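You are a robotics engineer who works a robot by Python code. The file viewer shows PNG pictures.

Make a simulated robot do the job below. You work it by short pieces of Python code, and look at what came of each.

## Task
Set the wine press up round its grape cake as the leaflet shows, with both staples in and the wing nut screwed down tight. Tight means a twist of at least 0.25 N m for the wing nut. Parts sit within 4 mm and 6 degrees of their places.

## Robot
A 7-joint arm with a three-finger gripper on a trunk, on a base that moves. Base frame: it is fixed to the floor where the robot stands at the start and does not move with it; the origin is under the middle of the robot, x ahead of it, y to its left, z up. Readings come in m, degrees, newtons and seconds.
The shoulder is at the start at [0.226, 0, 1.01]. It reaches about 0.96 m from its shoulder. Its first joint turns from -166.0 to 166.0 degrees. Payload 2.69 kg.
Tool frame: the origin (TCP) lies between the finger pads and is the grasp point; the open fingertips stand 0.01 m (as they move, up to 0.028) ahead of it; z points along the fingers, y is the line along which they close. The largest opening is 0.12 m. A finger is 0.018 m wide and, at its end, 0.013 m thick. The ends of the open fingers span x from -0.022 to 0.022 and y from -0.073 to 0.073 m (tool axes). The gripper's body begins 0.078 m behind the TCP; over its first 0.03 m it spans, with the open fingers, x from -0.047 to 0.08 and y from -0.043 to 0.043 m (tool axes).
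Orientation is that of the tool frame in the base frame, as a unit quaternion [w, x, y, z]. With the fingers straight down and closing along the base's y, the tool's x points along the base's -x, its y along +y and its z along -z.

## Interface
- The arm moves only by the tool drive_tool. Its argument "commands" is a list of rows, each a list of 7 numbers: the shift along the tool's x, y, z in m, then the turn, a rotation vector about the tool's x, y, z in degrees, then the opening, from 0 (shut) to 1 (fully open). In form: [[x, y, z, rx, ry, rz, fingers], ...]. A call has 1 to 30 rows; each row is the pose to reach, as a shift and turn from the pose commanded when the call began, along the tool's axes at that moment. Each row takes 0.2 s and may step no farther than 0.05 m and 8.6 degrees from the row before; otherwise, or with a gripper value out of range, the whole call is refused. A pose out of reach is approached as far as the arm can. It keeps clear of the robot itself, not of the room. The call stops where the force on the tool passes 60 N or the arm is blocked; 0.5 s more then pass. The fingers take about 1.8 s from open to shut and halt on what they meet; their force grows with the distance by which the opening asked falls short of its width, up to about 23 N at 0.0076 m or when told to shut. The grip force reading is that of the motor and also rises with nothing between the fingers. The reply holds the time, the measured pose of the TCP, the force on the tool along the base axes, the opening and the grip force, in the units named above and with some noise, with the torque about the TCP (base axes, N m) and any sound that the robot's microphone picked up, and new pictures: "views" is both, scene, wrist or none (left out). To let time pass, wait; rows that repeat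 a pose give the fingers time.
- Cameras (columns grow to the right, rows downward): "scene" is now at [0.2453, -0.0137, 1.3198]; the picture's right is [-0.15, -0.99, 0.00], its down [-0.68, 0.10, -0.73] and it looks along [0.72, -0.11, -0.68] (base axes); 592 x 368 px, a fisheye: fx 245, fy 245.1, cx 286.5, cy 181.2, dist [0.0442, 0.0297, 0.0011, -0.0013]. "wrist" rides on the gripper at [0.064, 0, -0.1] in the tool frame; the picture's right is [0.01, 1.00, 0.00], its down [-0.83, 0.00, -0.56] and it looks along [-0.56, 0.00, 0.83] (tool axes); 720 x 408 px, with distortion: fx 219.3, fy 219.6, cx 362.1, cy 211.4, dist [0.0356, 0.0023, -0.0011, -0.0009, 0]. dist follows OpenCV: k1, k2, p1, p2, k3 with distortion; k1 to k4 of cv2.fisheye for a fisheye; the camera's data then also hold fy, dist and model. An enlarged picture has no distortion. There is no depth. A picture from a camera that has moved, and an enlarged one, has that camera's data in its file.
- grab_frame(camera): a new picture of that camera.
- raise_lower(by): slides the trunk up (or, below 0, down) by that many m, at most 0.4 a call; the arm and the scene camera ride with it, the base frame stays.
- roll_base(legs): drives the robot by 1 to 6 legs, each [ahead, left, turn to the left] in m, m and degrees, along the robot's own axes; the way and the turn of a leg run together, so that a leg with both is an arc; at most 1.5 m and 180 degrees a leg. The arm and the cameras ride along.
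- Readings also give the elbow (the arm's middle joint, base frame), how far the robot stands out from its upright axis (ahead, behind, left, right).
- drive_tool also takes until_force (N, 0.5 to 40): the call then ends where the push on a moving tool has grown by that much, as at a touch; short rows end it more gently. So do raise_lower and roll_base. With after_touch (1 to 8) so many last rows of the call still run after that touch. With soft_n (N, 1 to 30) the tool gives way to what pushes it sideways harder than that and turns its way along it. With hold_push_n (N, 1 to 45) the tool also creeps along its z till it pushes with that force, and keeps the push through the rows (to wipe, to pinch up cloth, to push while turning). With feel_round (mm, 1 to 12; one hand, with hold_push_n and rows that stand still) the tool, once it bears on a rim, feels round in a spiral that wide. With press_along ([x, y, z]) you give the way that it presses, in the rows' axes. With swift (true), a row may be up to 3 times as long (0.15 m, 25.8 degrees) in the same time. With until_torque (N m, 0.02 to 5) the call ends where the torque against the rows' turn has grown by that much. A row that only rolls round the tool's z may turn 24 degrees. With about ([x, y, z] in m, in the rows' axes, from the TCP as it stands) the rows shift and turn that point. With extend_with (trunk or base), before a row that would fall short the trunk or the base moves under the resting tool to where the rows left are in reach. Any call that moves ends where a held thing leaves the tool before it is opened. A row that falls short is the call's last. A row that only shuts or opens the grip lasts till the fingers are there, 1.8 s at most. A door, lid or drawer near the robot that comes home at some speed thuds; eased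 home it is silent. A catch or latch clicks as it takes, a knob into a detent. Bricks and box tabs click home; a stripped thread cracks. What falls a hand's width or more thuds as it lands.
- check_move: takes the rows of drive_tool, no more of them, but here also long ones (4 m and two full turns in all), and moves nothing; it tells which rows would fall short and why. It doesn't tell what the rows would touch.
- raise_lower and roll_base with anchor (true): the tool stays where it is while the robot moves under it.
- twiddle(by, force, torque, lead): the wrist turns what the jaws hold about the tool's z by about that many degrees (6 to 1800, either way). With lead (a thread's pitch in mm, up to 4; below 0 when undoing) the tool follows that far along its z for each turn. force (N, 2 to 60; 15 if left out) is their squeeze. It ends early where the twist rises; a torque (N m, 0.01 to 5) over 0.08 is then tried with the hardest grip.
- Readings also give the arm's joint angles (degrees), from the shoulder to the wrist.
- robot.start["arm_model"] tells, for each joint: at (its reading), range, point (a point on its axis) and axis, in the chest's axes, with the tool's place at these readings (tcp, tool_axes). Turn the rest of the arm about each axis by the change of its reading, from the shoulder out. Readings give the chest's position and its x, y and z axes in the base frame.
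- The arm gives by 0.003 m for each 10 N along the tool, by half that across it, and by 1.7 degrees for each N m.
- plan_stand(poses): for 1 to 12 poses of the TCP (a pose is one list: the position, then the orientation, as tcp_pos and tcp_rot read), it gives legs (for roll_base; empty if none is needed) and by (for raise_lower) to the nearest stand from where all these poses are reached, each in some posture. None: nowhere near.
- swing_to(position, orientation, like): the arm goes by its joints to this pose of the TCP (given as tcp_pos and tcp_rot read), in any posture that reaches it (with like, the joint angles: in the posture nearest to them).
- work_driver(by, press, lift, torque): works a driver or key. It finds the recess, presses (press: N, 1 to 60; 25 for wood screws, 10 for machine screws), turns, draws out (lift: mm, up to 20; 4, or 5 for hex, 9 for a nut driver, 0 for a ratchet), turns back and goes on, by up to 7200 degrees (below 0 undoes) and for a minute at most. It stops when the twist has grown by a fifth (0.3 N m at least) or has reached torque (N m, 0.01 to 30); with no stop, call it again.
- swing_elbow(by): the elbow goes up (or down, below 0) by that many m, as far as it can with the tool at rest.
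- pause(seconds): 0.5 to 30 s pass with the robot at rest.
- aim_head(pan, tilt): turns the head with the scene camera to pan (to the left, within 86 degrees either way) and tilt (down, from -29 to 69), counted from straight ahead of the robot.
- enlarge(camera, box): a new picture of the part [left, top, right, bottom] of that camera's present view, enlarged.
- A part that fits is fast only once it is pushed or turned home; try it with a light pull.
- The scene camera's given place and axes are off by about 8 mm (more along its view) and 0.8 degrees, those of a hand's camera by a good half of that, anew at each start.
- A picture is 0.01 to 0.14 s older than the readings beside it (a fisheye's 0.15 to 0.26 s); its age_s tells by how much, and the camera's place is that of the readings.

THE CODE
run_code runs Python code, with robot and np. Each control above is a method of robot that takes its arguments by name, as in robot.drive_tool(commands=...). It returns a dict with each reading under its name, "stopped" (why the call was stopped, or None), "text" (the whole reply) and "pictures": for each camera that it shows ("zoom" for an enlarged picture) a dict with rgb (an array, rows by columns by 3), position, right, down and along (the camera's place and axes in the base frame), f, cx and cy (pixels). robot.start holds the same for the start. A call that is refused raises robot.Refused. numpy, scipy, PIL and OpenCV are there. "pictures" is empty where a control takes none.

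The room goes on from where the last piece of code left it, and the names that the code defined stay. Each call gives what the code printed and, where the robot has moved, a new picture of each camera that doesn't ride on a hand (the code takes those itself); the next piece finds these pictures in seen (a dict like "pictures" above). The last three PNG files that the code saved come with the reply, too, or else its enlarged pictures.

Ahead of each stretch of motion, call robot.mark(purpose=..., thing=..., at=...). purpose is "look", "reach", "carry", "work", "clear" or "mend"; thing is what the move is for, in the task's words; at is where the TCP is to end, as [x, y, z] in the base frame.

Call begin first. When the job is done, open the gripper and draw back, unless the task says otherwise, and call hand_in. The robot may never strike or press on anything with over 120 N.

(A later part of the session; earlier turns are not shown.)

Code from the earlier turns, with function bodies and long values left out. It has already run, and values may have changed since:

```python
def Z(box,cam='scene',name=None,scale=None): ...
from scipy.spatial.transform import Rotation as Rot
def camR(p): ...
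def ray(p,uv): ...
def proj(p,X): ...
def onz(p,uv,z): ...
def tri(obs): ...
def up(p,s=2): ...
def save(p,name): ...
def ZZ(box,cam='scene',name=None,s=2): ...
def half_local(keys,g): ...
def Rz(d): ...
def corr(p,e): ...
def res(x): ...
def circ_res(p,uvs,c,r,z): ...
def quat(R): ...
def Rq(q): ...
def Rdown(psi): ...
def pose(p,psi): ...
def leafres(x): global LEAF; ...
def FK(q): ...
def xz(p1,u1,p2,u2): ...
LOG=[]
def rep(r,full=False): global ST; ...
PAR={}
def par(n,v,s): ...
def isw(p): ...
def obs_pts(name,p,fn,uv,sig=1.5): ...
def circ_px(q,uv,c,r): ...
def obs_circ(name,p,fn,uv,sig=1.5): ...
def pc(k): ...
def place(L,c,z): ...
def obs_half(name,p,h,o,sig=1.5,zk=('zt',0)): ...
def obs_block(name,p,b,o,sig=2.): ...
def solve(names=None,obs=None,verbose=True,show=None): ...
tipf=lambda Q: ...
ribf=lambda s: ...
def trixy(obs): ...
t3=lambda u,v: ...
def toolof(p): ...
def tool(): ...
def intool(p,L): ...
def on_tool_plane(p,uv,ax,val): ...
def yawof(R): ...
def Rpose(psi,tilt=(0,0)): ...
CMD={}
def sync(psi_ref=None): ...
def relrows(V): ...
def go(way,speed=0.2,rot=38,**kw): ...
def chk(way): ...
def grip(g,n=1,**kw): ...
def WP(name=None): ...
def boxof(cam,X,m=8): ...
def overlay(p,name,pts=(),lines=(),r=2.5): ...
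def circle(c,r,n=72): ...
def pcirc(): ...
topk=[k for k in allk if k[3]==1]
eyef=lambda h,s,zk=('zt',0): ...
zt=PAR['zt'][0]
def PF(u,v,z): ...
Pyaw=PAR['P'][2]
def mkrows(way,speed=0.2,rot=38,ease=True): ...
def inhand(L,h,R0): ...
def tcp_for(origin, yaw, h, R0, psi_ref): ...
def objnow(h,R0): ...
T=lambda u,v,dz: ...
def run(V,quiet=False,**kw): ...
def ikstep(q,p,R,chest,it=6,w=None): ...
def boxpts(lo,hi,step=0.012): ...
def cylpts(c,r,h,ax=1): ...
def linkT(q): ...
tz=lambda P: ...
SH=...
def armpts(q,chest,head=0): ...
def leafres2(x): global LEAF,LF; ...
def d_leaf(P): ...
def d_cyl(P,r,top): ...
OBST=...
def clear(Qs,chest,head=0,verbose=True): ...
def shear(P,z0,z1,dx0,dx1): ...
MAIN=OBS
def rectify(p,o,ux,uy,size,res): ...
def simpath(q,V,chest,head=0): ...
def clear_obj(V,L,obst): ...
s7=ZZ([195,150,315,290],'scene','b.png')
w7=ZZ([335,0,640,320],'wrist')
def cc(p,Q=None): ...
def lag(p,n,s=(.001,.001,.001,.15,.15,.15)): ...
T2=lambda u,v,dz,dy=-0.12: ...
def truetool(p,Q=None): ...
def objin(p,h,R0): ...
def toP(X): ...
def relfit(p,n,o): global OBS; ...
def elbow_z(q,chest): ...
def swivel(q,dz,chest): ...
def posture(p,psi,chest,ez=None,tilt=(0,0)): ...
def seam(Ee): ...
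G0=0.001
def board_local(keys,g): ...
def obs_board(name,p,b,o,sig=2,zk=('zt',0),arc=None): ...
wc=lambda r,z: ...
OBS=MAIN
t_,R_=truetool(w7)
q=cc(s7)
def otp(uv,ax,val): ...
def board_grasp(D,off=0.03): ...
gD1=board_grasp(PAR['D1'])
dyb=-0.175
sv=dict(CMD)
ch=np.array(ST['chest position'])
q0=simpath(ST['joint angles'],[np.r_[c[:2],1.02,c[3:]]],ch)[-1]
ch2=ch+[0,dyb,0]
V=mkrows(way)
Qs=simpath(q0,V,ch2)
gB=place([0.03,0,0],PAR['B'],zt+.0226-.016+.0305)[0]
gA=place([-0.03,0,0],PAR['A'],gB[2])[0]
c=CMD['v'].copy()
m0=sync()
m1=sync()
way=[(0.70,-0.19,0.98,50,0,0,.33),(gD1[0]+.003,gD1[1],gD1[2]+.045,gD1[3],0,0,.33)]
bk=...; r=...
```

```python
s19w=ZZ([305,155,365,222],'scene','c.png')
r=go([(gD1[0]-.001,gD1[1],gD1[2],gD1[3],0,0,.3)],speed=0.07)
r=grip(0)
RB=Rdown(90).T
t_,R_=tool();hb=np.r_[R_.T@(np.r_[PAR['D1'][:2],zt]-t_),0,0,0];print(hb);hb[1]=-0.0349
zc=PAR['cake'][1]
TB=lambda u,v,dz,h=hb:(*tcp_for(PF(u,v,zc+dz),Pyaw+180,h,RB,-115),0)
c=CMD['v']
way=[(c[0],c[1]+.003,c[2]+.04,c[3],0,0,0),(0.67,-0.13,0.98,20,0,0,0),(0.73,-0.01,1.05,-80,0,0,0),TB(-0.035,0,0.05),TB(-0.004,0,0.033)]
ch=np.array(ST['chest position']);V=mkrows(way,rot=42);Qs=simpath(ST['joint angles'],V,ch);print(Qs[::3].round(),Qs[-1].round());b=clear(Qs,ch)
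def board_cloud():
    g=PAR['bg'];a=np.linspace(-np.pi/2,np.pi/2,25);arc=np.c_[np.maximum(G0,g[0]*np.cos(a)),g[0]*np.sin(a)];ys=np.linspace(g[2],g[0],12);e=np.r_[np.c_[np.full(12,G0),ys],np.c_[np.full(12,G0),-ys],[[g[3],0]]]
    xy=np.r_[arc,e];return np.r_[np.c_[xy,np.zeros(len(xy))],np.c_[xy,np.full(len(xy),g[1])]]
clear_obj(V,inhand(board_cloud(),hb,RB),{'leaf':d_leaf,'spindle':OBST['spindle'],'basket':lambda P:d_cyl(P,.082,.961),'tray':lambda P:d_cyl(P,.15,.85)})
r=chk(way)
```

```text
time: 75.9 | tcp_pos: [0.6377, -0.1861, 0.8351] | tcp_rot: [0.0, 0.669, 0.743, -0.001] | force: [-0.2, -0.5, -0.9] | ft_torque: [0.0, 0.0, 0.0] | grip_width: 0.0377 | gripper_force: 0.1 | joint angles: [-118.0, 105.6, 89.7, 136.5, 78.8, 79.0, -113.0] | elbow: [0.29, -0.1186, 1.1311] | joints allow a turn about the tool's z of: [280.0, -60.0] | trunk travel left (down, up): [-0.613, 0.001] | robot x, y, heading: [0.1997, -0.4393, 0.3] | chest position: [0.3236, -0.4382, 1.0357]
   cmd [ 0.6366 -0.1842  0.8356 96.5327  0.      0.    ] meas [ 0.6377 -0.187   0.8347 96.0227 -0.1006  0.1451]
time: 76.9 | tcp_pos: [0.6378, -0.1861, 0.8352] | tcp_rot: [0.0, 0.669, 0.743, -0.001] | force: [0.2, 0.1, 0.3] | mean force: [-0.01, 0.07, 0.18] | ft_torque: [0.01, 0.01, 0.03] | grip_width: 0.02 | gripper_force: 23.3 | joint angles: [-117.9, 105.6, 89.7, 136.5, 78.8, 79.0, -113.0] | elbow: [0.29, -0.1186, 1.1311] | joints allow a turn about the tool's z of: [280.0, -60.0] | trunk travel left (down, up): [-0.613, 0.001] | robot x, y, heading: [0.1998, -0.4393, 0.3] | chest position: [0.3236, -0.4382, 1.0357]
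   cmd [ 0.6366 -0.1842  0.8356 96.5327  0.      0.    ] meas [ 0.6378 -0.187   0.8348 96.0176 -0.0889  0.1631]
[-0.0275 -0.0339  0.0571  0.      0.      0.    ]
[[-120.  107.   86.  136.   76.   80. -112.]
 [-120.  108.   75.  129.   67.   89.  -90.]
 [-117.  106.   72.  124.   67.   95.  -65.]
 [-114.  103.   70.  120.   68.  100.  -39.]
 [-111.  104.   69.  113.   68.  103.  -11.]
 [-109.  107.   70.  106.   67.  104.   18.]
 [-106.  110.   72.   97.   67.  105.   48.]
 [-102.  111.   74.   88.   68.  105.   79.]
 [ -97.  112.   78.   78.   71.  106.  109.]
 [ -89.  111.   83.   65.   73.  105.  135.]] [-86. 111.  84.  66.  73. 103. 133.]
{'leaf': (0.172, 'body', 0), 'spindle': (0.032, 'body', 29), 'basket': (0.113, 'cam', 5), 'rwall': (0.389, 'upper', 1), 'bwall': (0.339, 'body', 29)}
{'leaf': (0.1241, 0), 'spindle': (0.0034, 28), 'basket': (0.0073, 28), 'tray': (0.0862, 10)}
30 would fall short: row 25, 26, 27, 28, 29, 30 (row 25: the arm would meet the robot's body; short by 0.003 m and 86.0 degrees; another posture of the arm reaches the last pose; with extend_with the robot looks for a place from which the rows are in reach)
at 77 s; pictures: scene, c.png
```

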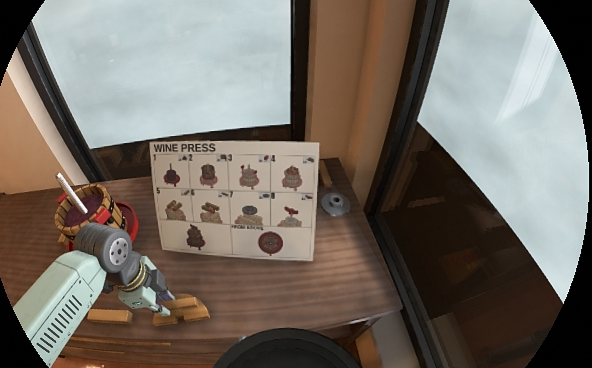

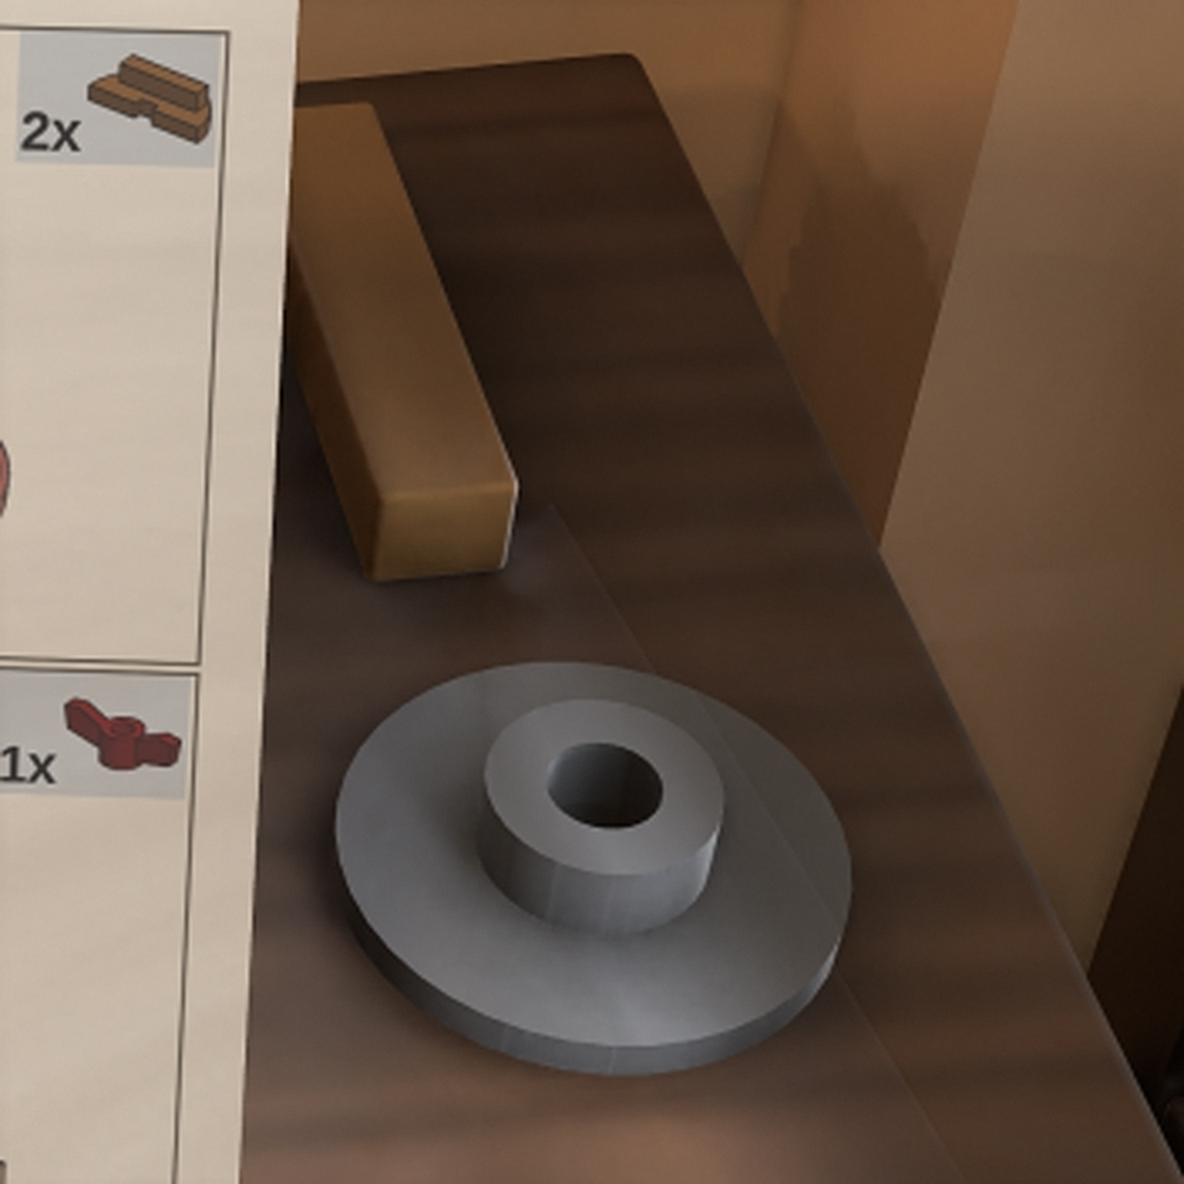

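```python
def relrows(V):
    p0=CMD['v'][:3];R0=Rpose(CMD['v'][3],CMD['v'][4:6]);rows=[]
    for v in V:
        rv=np.degrees(Rot.from_matrix(R0.T@Rpose(v[3],v[4:6])).as_rotvec());n=np.linalg.norm(rv)
        if n>1:
            alt=rv*(1-360/n);want=-(v[3]-CMD['v'][3])
            if abs(alt[2]-want)<abs(rv[2]-want) and abs(want)>150: rv=alt
        rows.append([float(x) for x in np.r_[R0.T@(v[:3]-p0),rv,np.clip(v[6],0,1)]])
    return rows
def run(V,quiet=False,**kw):
    V=np.array(V,float)
    while len(V):
        n=min(30,len(V))
        prev=np.r_[CMD['v'],CMD['g']]
        r=robot.drive_tool(commands=relrows(V[:n]),**kw)
        Vn=np.r_[[prev],V[:n]]
        CMD['v']=V[n-1,:6].copy();CMD['g']=V[n-1,6];V=V[n:]
        rep(r)
        m=sync()
        if r['stopped']:
            D=np.concatenate([np.linspace(Vn[i],Vn[i+1],50) for i in range(len(Vn)-1)])
            e=D[:,:4]-m[:4];e[:,3]=(e[:,3]+180)%360-180
            d=np.linalg.norm(e*[1,1,1,0.0005],axis=1);k=d.argmin()
            CMD['v']=D[k,:6].copy();CMD['g']=D[k,6];m=sync()
        print('   cmd',CMD['v'],'meas',m)
        if r['stopped']: break
    return r
def rep(r,full=False):
    global ST
    ST=r; LOG.append({k:v for k,v in r.items() if k!='pictures'})
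    print(r['text'] if full else ' | '.join(l for l in r['text'].split('\n') if not l.startswith(('chest','stands out','head pan','trunk travel','robot x','tcp_rot'))))
way[-1]=TB(-0.008,0,0.034)
r=chk(way);print(len(mkrows(way,rot=42)))
if not r.get('would fall short'):
    robot.mark(purpose='carry',thing='first half board',at=[float(x) for x in TB(0,0,0)[:3]])
    r=go(way,rot=42)
    print(objnow(hb,RB))
    def basket_pts(): return [place(half_local(topk,PAR['g']),PAR[h],PAR['zf'][0]) for h in ('H1p','H2p')]
    w20=ZZ([130,90,460,320],'wrist');overlay(w20,'a.png',basket_pts()+[intool(w20,inhand(board_local(bk,PAR['bg']),hb,RB))])
    s20=ZZ(boxof('scene',np.r_[circle(PF(0,0,.95),.1),[PF(0,0,1.075)]],3),'scene','b.png')
```

```text
30 every row is in reach
30
time: 83.3 | tcp_pos: [0.8004, 0.0322, 1.0248] | force: [0.0, 0.3, -0.4] | ft_torque: [-0.07, 0.03, -0.01] | grip_width: 0.02 | gripper_force: 22.7 | joint angles: [-85.1, 106.9, 78.2, 65.9, 79.0, 107.6, 131.7] | elbow: [0.4809, -0.0972, 1.1466] | joints allow a turn about the tool's z of: [40.0, -150.0]
   cmd [   0.7982    0.0327    1.0264 -115.3025    0.        0.    ] meas [   0.8012    0.0304    1.0255 -115.3392    0.1252    0.2644]
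(array([-0.0045, -0.0008,  0.9682]), np.float64(179.96330222347314), array([ 0.2925, -0.0002]))
at 83 s; pictures: scene, a.png, b.png
```

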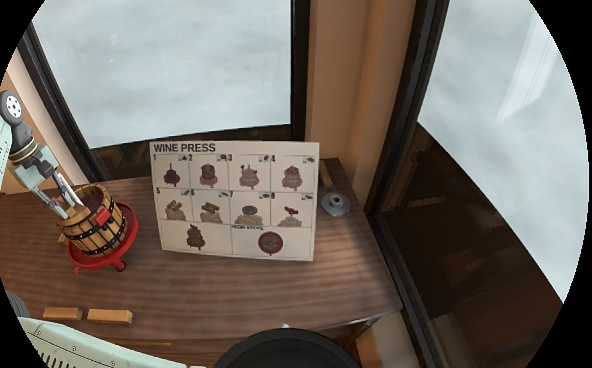

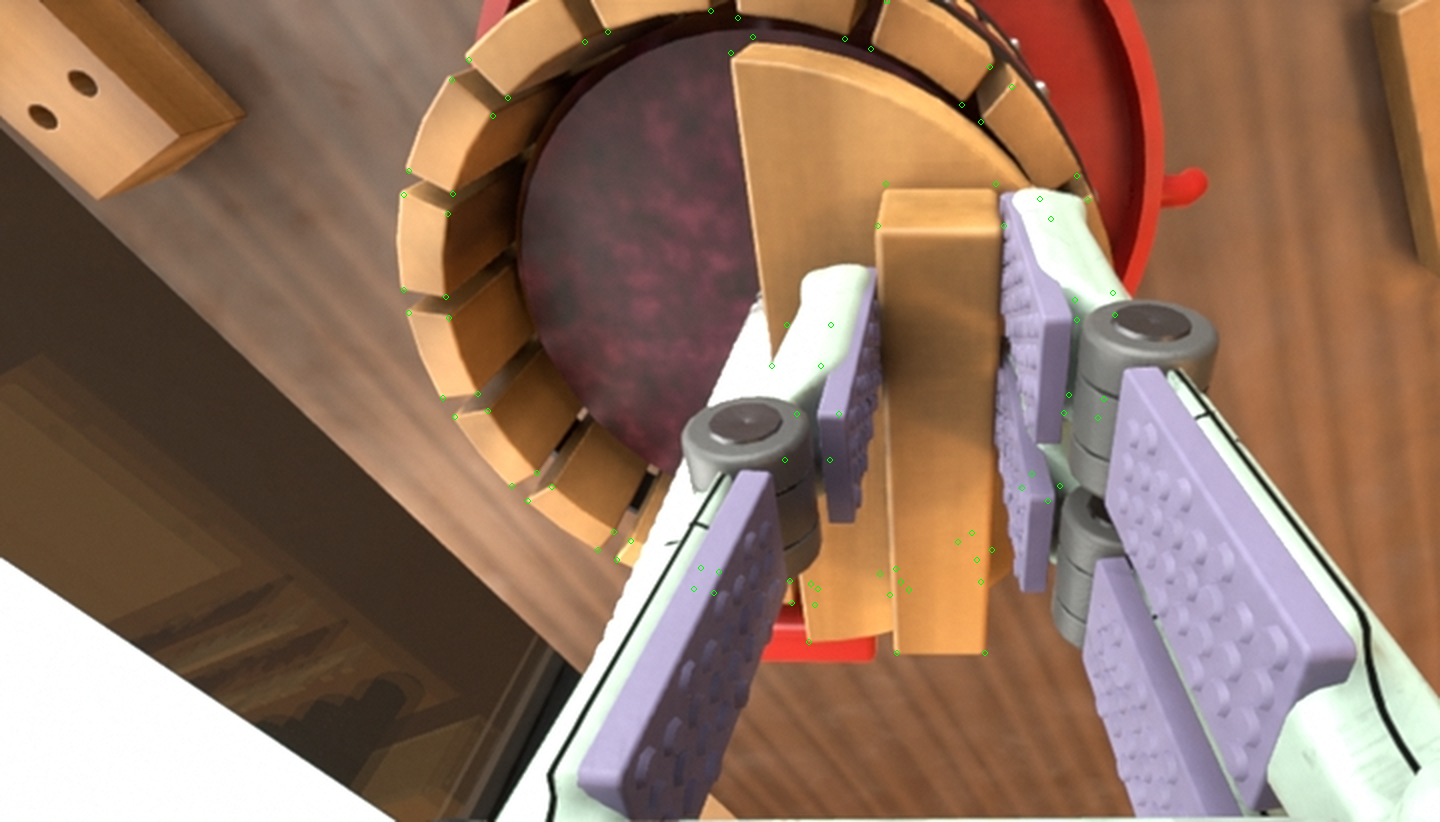

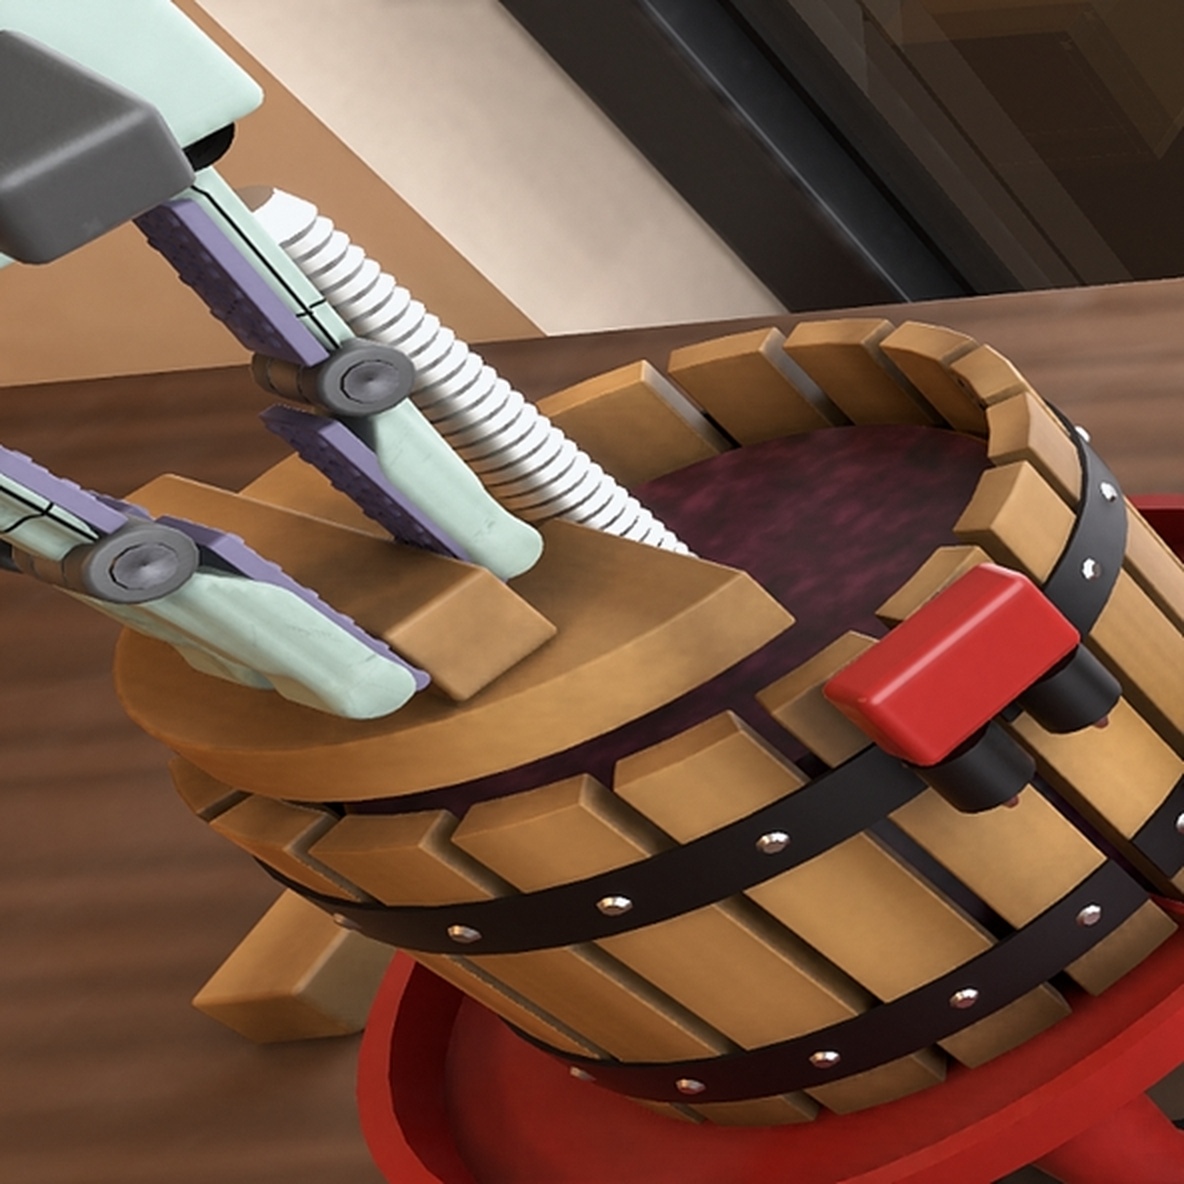

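```python
def fit_board_inhand(n,h0,wp,wo,sp=None,so=None):
    global OBS
    OBS=[];par(n,h0,[.003,.002,.001,1,1,1.5]);par('lag',[0,0,0],.0015)
    k1=list(wo);obs_pts('w',wp,lambda Q:intool(wp,inhand(board_local(k1,Q['bg']),Q[n],RB)),list(wo.values()))
    if sp: k2=list(so);obs_pts('s',sp,lambda Q:intool(wp,inhand(board_local(k2,Q['bg']),Q[n],RB))+Q['lag'],list(so.values()),2)
    solve([n,'lag']);OBS=MAIN;return PAR[n].copy()
hb1=fit_board_inhand('hb1',hb,w20,{('c',1,1):(731,60),('c',1,0):(750,43),('bn',1,1):(878,232),('bf',1,1):(1001,232),('bn',1,0):(885,189),('bf',1,0):(996,189),('bn',-1,1):(896,654),('bf',-1,1):(985,654),('c',-1,1):(807,643),('no',1,1):(771,368)},s20,{('c',1,1):(738,570),('c',1,0):(796,621),('bn',1,1):(484,565),('bn',1,0):(558,629),('bf',1,1):(380,634),('bf',1,0):(460,702),('bn',-1,1):(166,473)})
print(objnow(hb1,RB))
def corr_move(h,R0,u,v,yaw,dzs,gain=1.0,**kw):
    uv,yw,tl=objnow(h,R0);c=CMD['v'].copy();t,R=tool()
    dy=((yaw-yw+180)%360-180)*gain
    o=t+R@h[:3];tgt=PF(u,v,o[2]);tn=o+(tgt-o)*gain+Rz(dy)@(t-o);d=tn-t
    rows=[]
    for i,dz in enumerate(dzs):
        f=min(1,(i+1)/2);rows.append((c[0]+d[0]*f,c[1]+d[1]*f,c[2]+dz,c[3]+dy*f,c[4],c[5],CMD['g']))
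    r=run(rows,**kw);print(objnow(h,R0));return r
r=corr_move(hb1,RB,-0.0003,0,180,[-0.001,-0.003,-0.006,-0.010,-0.014,-0.018,-0.021,-0.023],until_force=4)
```

```text
hb1 [-0.0283 -0.0352  0.0574 -0.0396  0.2314  0.0661] +- [0.0002 0.0002 0.0003 0.297  0.1812 0.1141]
lag [-0.0005  0.0018 -0.0007] +- [0.0008 0.001  0.0008]
{'w': 1.1, 's': 1.8}
(array([-0.0043, -0.    ,  0.9679]), np.float64(179.8971203886474), array([0.3324, 0.2311]))
time: 85.2 | tcp_pos: [0.805, 0.0305, 1.0028] | force: [-0.5, -0.1, -1.1] | ft_torque: [0.0, 0.01, 0.04] | grip_width: 0.02 | gripper_force: 23.2 | joint angles: [-85.6, 105.1, 79.1, 68.1, 79.8, 105.7, 130.5] | elbow: [0.482, -0.0958, 1.1355] | joints allow a turn about the tool's z of: [40.0, -190.0]
   cmd [   0.8018    0.0309    1.0034 -115.1996    0.        0.    ] meas [   0.8054    0.0303    1.0019 -115.2787    0.1381    0.251 ]
(array([-0.0005,  0.0018,  0.9443]), np.float64(179.95766250227808), array([0.3256, 0.2138]))
at 85 s; pictures: scene
```

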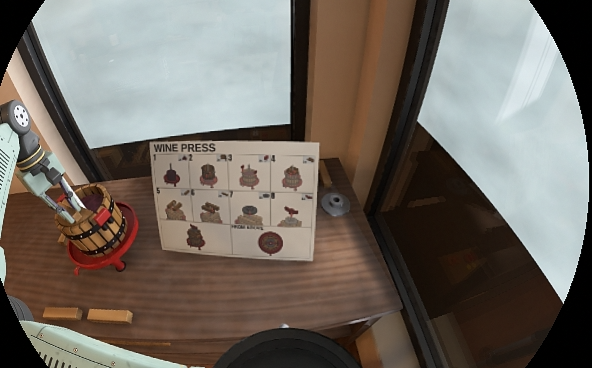

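```python
r=corr_move(hb1,RB,-0.0005,0,180,[-0.003,-0.0055,-0.007,-0.008,-0.009,-0.01,-0.011,-0.012,-0.013],gain=0.8,until_force=3)
w21=ZZ([130,90,460,320],'wrist');overlay(w21,'a.png',basket_pts()+[intool(w21,inhand(board_local(bk,PAR['bg']),hb1,RB))])
s21=ZZ(boxof('scene',np.r_[circle(PF(0,0,.95),.1),[PF(0,0,1.075)]],3),'scene','b.png')
```

```text
time: 87.3 | tcp_pos: [0.8037, 0.0281, 0.9929] | force: [-0.4, 0.3, -0.5] | ft_torque: [0.0, -0.05, -0.04] | grip_width: 0.02 | gripper_force: 23.0 | joint angles: [-86.3, 104.3, 79.3, 69.8, 80.1, 104.9, 129.8] | elbow: [0.4766, -0.0894, 1.1333] | joints allow a turn about the tool's z of: [40.0, -200.0] | stopped in row 8: the force on the tool changed by as much as was asked; the commanded pose now lies on the row's line, as far along as the tool got
   cmd [   0.8012    0.0296    0.9928 -115.1658    0.        0.    ] meas [   0.8035    0.0275    0.9929 -115.4855    0.1642    0.2383]
(array([-0.0009, -0.0017,  0.9353]), np.float64(179.75094356392913), array([0.3261, 0.1846]))
at 87 s; pictures: scene, a.png, b.png
```

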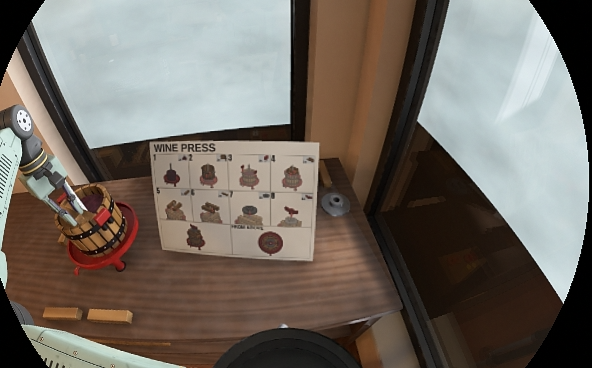

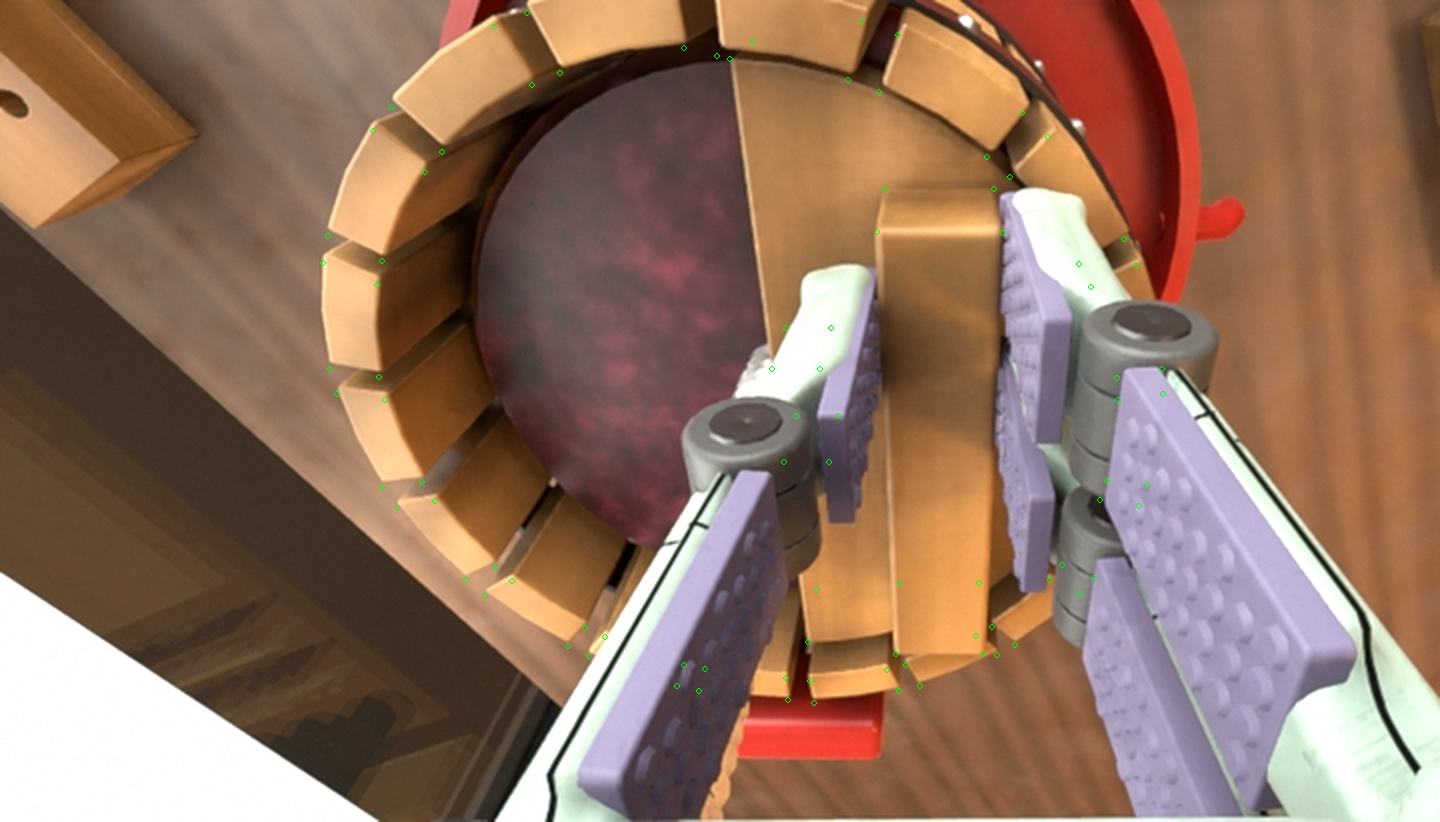

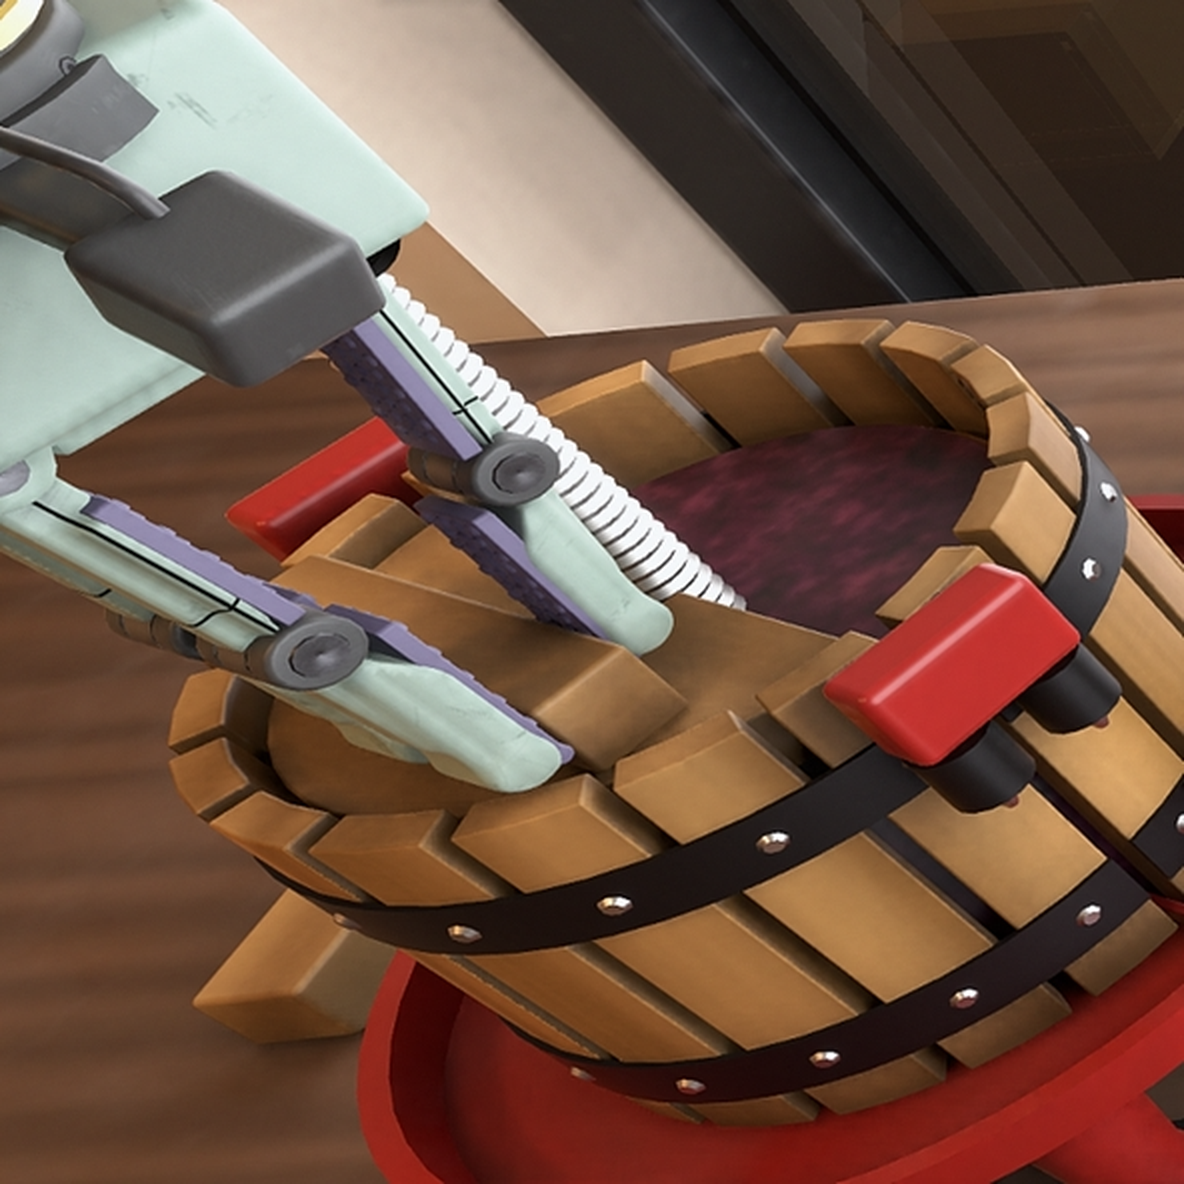

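```python
SH.append(('fing',6,tz(boxpts([-.022,-.035,-.078],[.022,.035,.03]))))
gD2=board_grasp(PAR['D2'],-0.029);print(gD2)
c=CMD['v'].copy()
way=[(c[0]-.002,c[1]-.003,1.03,-114,0,0,.28),(0.80,-0.07,1.07,-85,0,0,.3),(0.885,-0.34,1.10,0,0,-5,.3),(0.97,-0.46,1.10,45,0,-5,.3),(1.05,-0.545,1.01,80,0,0,.32),(gD2[0]-.005,gD2[1]+.002,0.93,gD2[3],0,0,.33)]
ch=np.array(ST['chest position']);V=mkrows(way,rot=42);Qs=simpath(ST['joint angles'],V,ch)
for v,q in zip(V[::2],Qs[::2]): b=clear(q,ch,verbose=False);print(v[:4],q.round(),b['leaf'][:2],b['spindle'][:2])
r=chk(way)
V2=np.linspace(V[-1],np.r_[gD2,0,0,.3],6)
for dz in (0,.03,.06,.09):
    q=swivel(Qs[-1],dz,ch);Q2=simpath(q,V2,ch);print(dz,q.round(),elbow_z(q,ch),Q2[-1].round(),elbow_z(Q2[-1],ch),clear(Q2,ch,verbose=False)['leaf'])
```

```text
[ 1.0753 -0.5727  0.8356 88.7957]
[   0.8       0.0289    1.0124 -114.8674] [-87. 107.  80.  68.  78. 105. 131.] (0.179, 'fing') (0.0, 'fing')
[   0.7994   -0.0139    1.057  -101.7472] [-88. 113.  79.  73.  71. 106. 112.] (0.163, 'fing') (0.031, 'fing')
[  0.8     -0.0691   1.0698 -85.2727] [-90. 115.  77.  81.  66. 105.  88.] (0.134, 'fing') (0.076, 'fing')
[  0.8052  -0.1231   1.0795 -68.8083] [-90. 117.  74.  88.  63. 105.  63.] (0.112, 'fing') (0.122, 'fing')
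[  0.8181  -0.1771   1.0876 -52.3766] [-87. 117.  71.  93.  61. 104.  39.] (0.096, 'fing') (0.169, 'fing')
[  0.8365  -0.2302   1.0939 -35.9649] [-83. 117.  69.  95.  61. 103.  14.] (0.079, 'fing') (0.219, 'fing')
[  0.8581  -0.2817   1.0981 -19.5395] [-76. 117.  68.  96.  62. 103.  -9.] (0.06, 'fing') (0.272, 'fing')
[ 0.8808 -0.3311  1.1    -3.0803] [-69. 117.  68.  95.  63. 103. -32.] (0.035, 'fing') (0.286, 'elbow')
[ 0.9062 -0.3774  1.1    13.3934] [-60. 117.  70.  91.  64. 104. -53.] (0.026, 'fing') (0.27, 'elbow')
[ 0.9383 -0.4212  1.1    29.8672] [-51. 117.  72.  85.  67. 104. -72.] (0.023, 'fing') (0.266, 'elbow')
[ 0.9728 -0.4634  1.0998 46.3408] [-41. 117.  76.  77.  69. 105. -89.] (0.032, 'fing') (0.28, 'elbow')
[ 1.0093 -0.5025  1.0736 62.6508] [ -31.  115.   81.   67.   71.  105. -103.] (0.065, 'fing') (0.304, 'elbow')
[ 1.0457 -0.5401  1.0192 78.1601] [ -21.  111.   88.   57.   73.  103. -116.] (0.112, 'fing') (0.337, 'elbow')
[ 1.0657 -0.5644  0.9563 86.83  ] [ -17.  106.   92.   54.   76.   98. -125.] (0.079, 'l4') (0.35, 'elbow')
[ 1.0703 -0.5707  0.93   88.7957] [ -16.  104.   93.   54.   76.   96. -127.] (0.062, 'l4') (0.352, 'elbow')
30 every row is in reach
0 [ -16.  104.   93.   54.   76.   96. -127.] [ 0.7691 -0.375   1.1221] [ -17.   97.   97.   57.   80.   88. -129.] [ 0.7763 -0.3691  1.0766] (-0.002, 'fore', 5)
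0.03 [ -15.  110.  106.   54.   64.   90. -125.] [ 0.7615 -0.3826  1.1521] [ -15.  103.  109.   57.   68.   82. -127.] [ 0.7728 -0.3778  1.1083] (0.018, 'fore', 5)
0.06 [ -12.  117.  121.   54.   51.   84. -121.] [ 0.7522 -0.3991  1.1817] [ -13.  108.  120.   57.   58.   77. -124.] [ 0.7688 -0.3909  1.133 ] (0.033, 'fore', 5)
0.09 [  -5.  124.  142.   54.   31.   78. -114.] [ 0.7393 -0.4323  1.2121] [ -10.  113.  131.   57.   47.   73. -121.] [ 0.764  -0.4082  1.1542] (0.046, 'fore', 5)
at 87 s; pictures: scene
```

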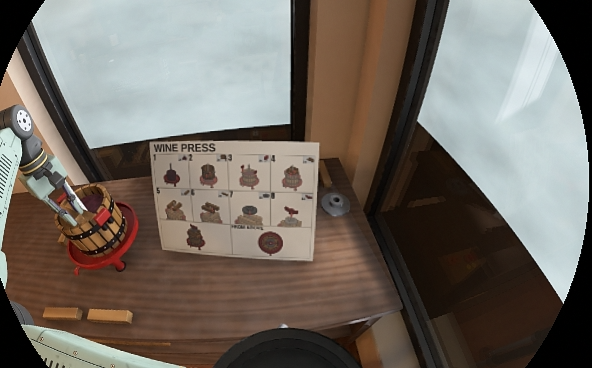

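```python
robot.mark(purpose='clear',thing='first half board',at=[float(c[0]),float(c[1]),1.03])
r=grip(0.26)
way=[(c[0]-.002,c[1]-.003,1.03,-114,0,0,.26),(0.80,-0.07,1.07,-85,0,0,.3),(0.885,-0.34,1.105,0,0,-6,.3),(0.97,-0.46,1.105,45,0,-6,.3),(1.05,-0.545,1.01,80,0,0,.32),(gD2[0]-.003,gD2[1]+.002,0.915,gD2[3],0,0,.33)]
r=chk(way)
if not r.get('would fall short'):
    robot.mark(purpose='reach',thing='second half board',at=[float(x) for x in gD2[:3]])
    r=go(way,rot=42.5)
    clear(ST['joint angles'],np.array(ST['chest position']))
    w22=ZZ([230,30,470,250],'wrist');overlay(w22,'a.png',[place(board_local(bk,PAR['bg']),PAR['D2'],zt)])
    W22=WP('c.png')
    s22=ZZ(boxof('scene',np.r_[circle(PF(0,0,.95),.1),[PF(0,0,1.075)]],3),'scene','b.png')
```

```text
time: 88.2 | tcp_pos: [0.8035, 0.029, 0.9936] | force: [0.3, -0.3, -0.1] | mean force: [-0.19, -0.13, 0.26] | ft_torque: [0.02, -0.04, -0.01] | grip_width: 0.0315 | gripper_force: 0.1 | joint angles: [-86.2, 104.3, 79.3, 69.3, 80.0, 105.0, 130.1] | elbow: [0.4785, -0.0918, 1.1314] | joints allow a turn about the tool's z of: [40.0, -200.0]
   cmd [   0.8012    0.0296    0.9928 -115.1658    0.        0.    ] meas [   0.805     0.0283    0.9934 -115.3063   -0.1157    0.1843]
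30 every row is in reach
time: 94.5 | tcp_pos: [1.0717, -0.5739, 0.918] | force: [0.2, 0.9, -0.8] | ft_torque: [-0.04, 0.0, -0.03] | grip_width: 0.0406 | gripper_force: 0.0 | joint angles: [-15.0, 104.1, 95.4, 54.1, 75.4, 94.0, -126.7] | elbow: [0.7724, -0.3757, 1.1198] | joints allow a turn about the tool's z of: [300.0, -40.0]
   cmd [ 1.0723 -0.5707  0.915  88.7957  0.      0.    ] meas [ 1.0715 -0.5738  0.9159 88.2471 -0.1569  0.1052]
{'leaf': (0.057, 'l4', 0), 'spindle': (0.357, 'elbow', 0), 'basket': (0.285, 'elbow', 0), 'rwall': (0.141, 'wrist', 0), 'bwall': (0.077, 'wrist', 0)}
at 95 s; pictures: scene, a.png, c.png, b.png
```

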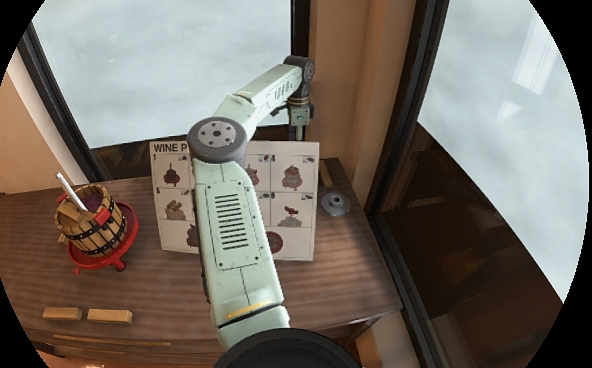

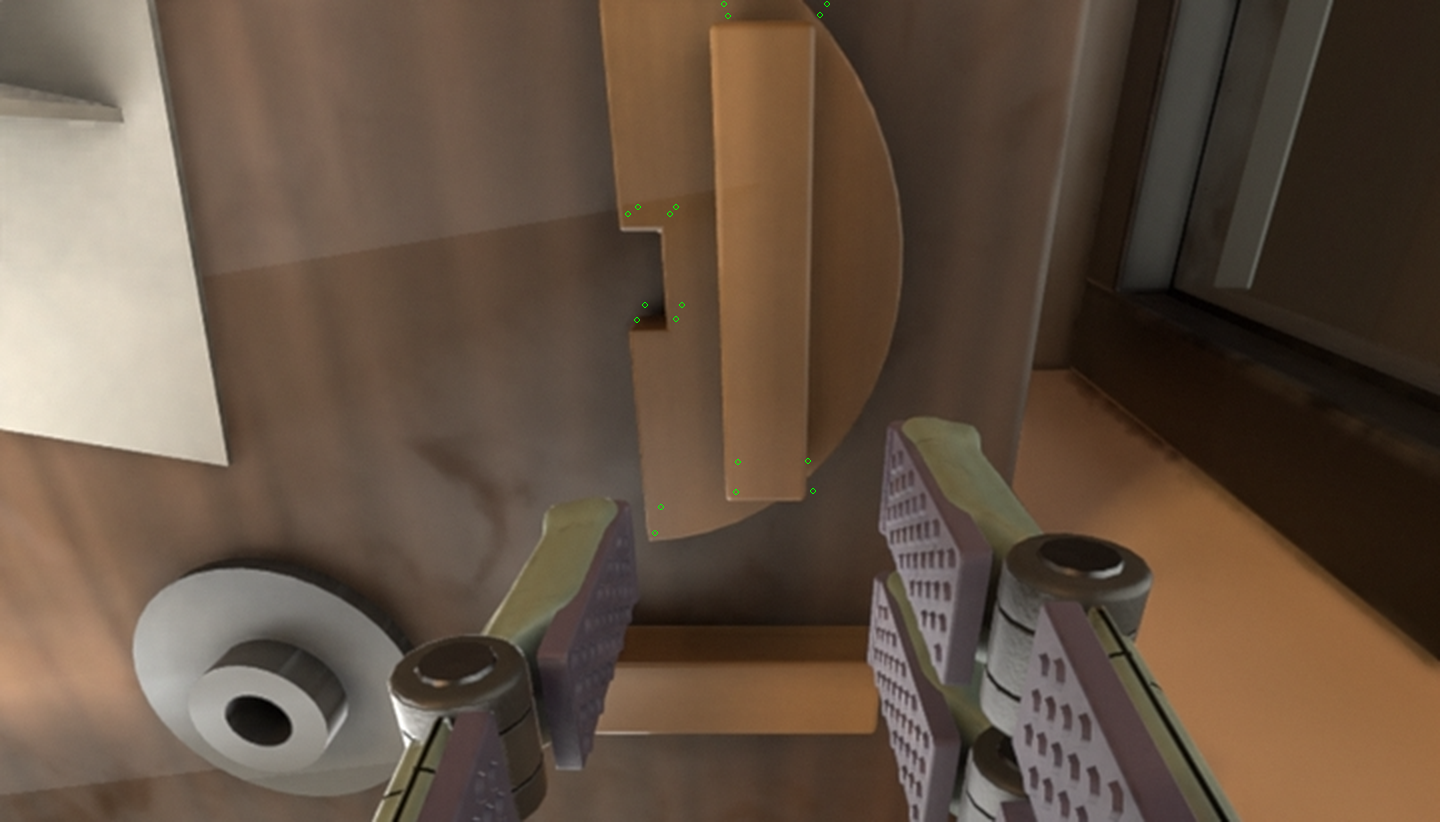

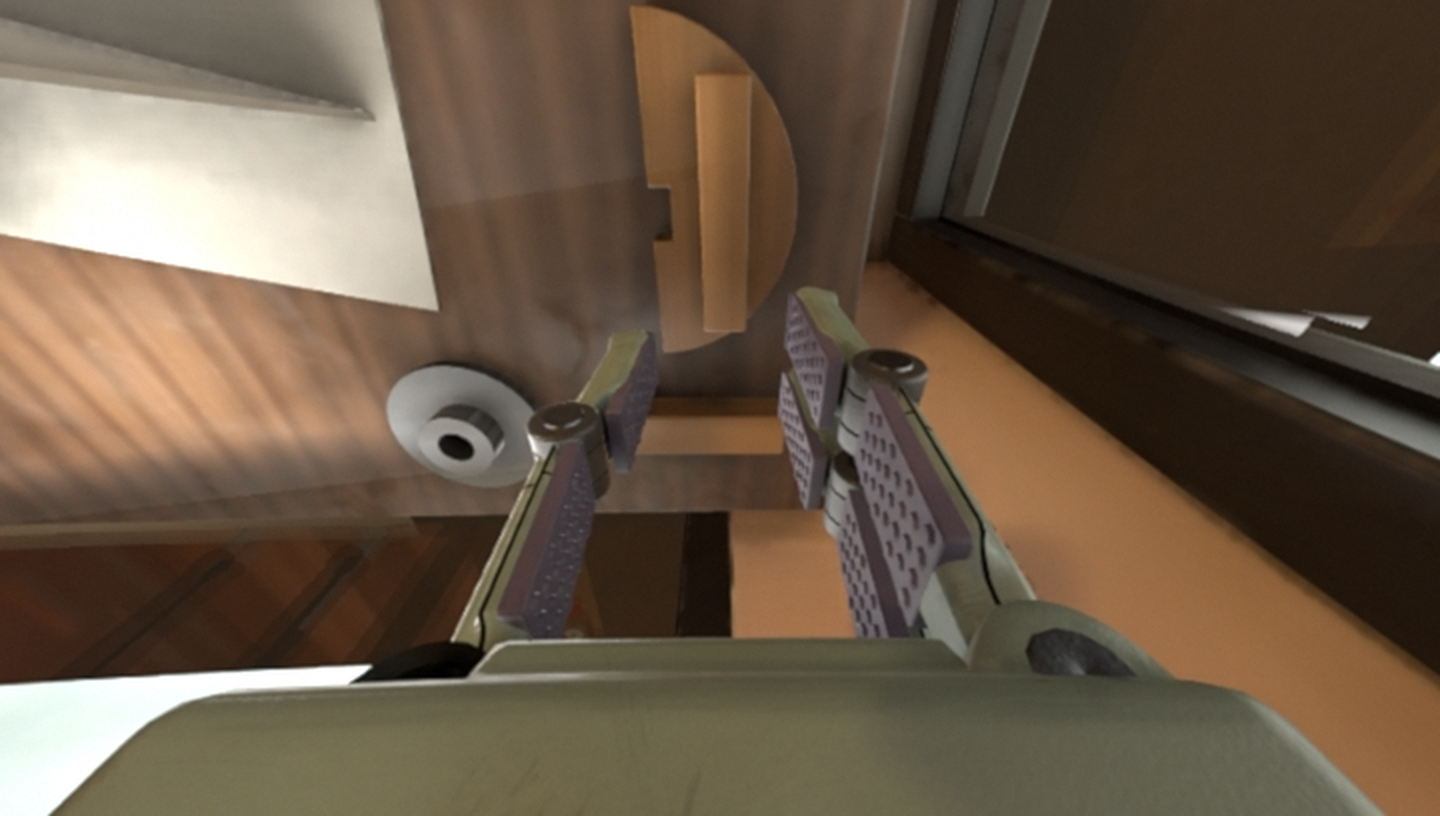

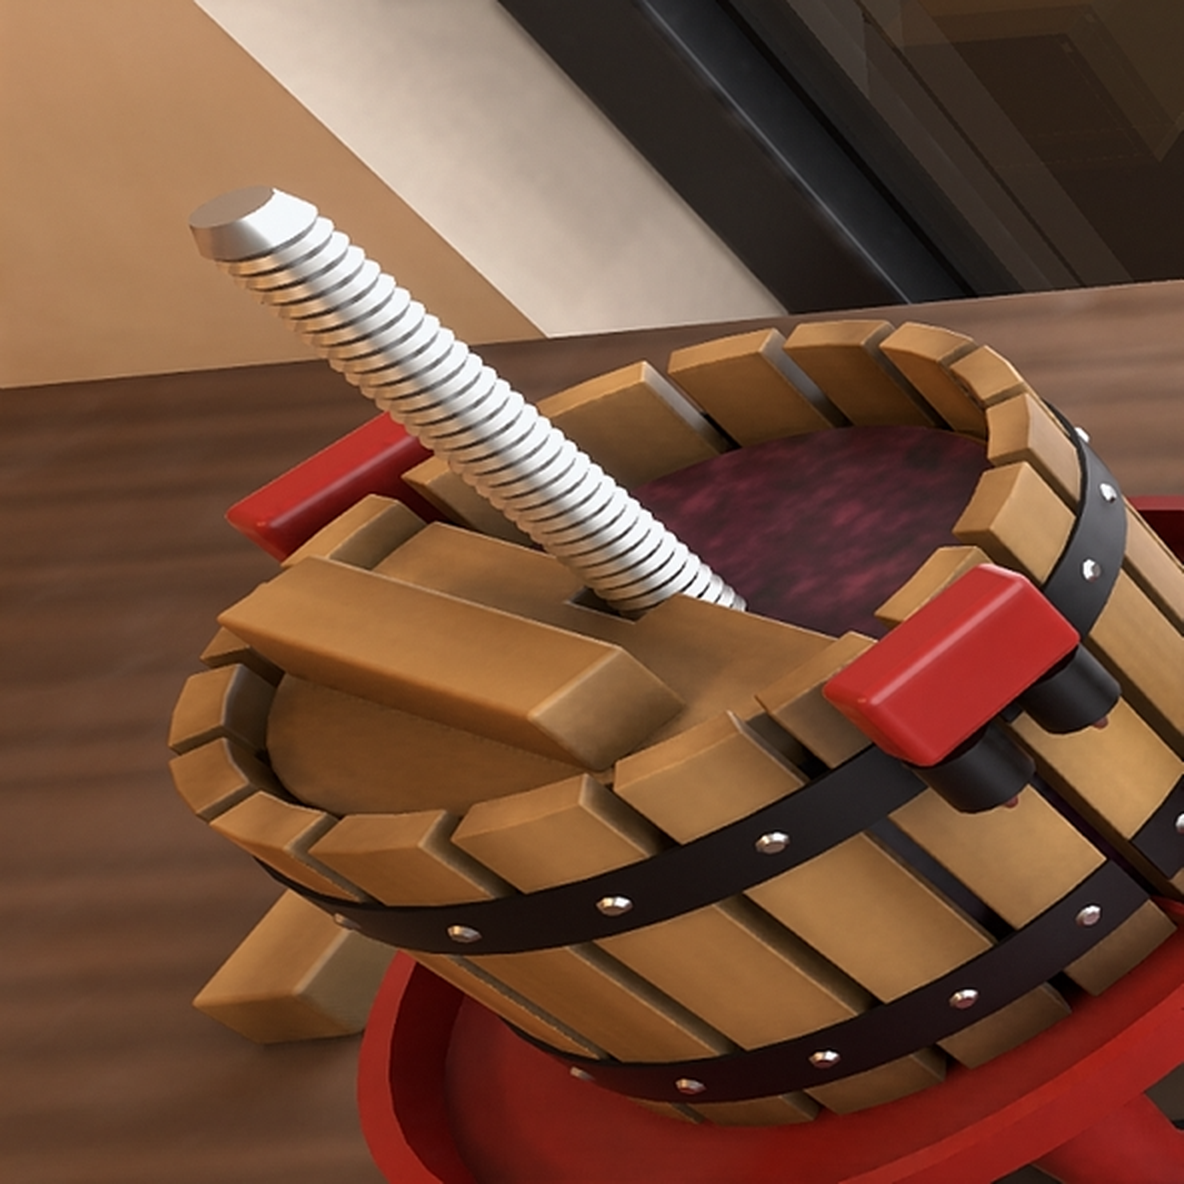

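```python
OBS=[];par('D2',PAR['D2'],[.02,.02,5]);par('zt2',zt,.002)
obs_board('w22',w22,'D2',{('bn',1,1):(710,27),('bf',1,1):(815,26),('bn',-1,1):(727,500),('bf',-1,1):(805,499),('no',1,1):(621,230),('ni',1,1):(662,230),('ni',-1,1):(668,330),('no',-1,1):(630,331),('c',-1,1):(650,541)},1.5,('zt2',0),arc=[(903,250),(880,130),(880,380),(750,518)])
solve(['D2','zt2'])
OBS=[];par('D1p',PAR['P']+[0,0,180],[.01,.01,5]);par('zc',zc,.001);lag(s22,'ls22',(.001,.001,.001,.05,.05,.05))
obs_board('s22',s22,'D1p',{('bn',1,1):(620,646),('bf',1,1):(527,717),('bn',-1,1):(307,556),('bf',-1,1):(217,618),('bn',1,0):(685,704),('c',-1,1):(435,521),('ni',-1,1):(567,602),('ni',1,1):(636,618),('no',1,1):(678,594)},1.5,('zc',0))
obs_pts('tip',s22,tipf,(232,208))
solve(['D1p','zc','ls22']);print(toP([*PAR['D1p'][:2],0]),PAR['D1p'][2]-Pyaw)
OBS=[];par('Db',[1.05,-.664,0],[.05,.05,10])
obs_block('s19',s19w,'Db',{(-1,1,1):(381,496),(-1,-1,1):(518,483),(-1,1,0):(368,582),(-1,-1,0):(503,570),(1,-1,1):(372,102)},3)
obs_block('w22',w22,'Db',{(1,-1,1):(877,734)},2)
solve(['Db']);OBS=MAIN
print('washer',onz(cc(w22),(258,720),zt+.0241),onz(cc(s19w),(605,785),zt+.0241))
r=robot.swing_elbow(by=0.065);rep(r);print(CMD['v'],sync())
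gD2=board_grasp(PAR['D2'],-0.028);print(gD2)
ch=np.array(ST['chest position']);V2=np.linspace(np.r_[CMD['v'],0],np.r_[gD2,0,0,.3],7);Q2=simpath(ST['joint angles'],V2,ch);print(Q2[-1].round(),clear(Q2,ch,verbose=False)['leaf'])
```

```text
D2 [ 1.0391 -0.5462 -0.9185] +- [0.0001 0.0001 0.1736]
zt2 [0.7759] +- [0.0005]
{'w22': 1.1, 'w22a': 1.1}
D1p [  0.8484   0.0399 154.6207] +- [0.001  0.0011 0.1377]
zc [0.9353] +- [0.0008]
ls22 [ 0.0002 -0.0001  0.0001  0.0134 -0.01   -0.0064] +- [0.0007 0.0008 0.0006 0.0451 0.0465 0.0445]
{'s22': 2.3, 'tip': 0.1}
[[-0.0006  0.0005  0.    ]] 179.923172764237
Db [ 1.0493 -0.6656 -2.106 ] +- [0.0004 0.0003 0.2886]
{'s19': 1.4, 'w22': 3.0}
washer [ 0.9102 -0.6684  0.8019] [ 0.9111 -0.669   0.8019]
time: 95.8 | tcp_pos: [1.0716, -0.5731, 0.9179] | force: [0.1, -0.2, 0.1] | ft_torque: [-0.03, -0.01, -0.02] | grip_width: 0.0406 | gripper_force: 0.0 | joint angles: [-10.0, 117.0, 124.6, 54.2, 47.8, 81.7, -120.1] | elbow: [0.7522, -0.4046, 1.1859]
[ 1.0723 -0.5707  0.915  88.7957  0.      0.    ] [ 1.0717 -0.573   0.9172 88.2004 -0.2218  0.057 ]
[ 1.0731 -0.5747  0.8356 89.0815]
[ -12.  110.  122.   58.   55.   76. -124.] (0.036, 'fore', 6)
at 96 s; pictures: scene
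```

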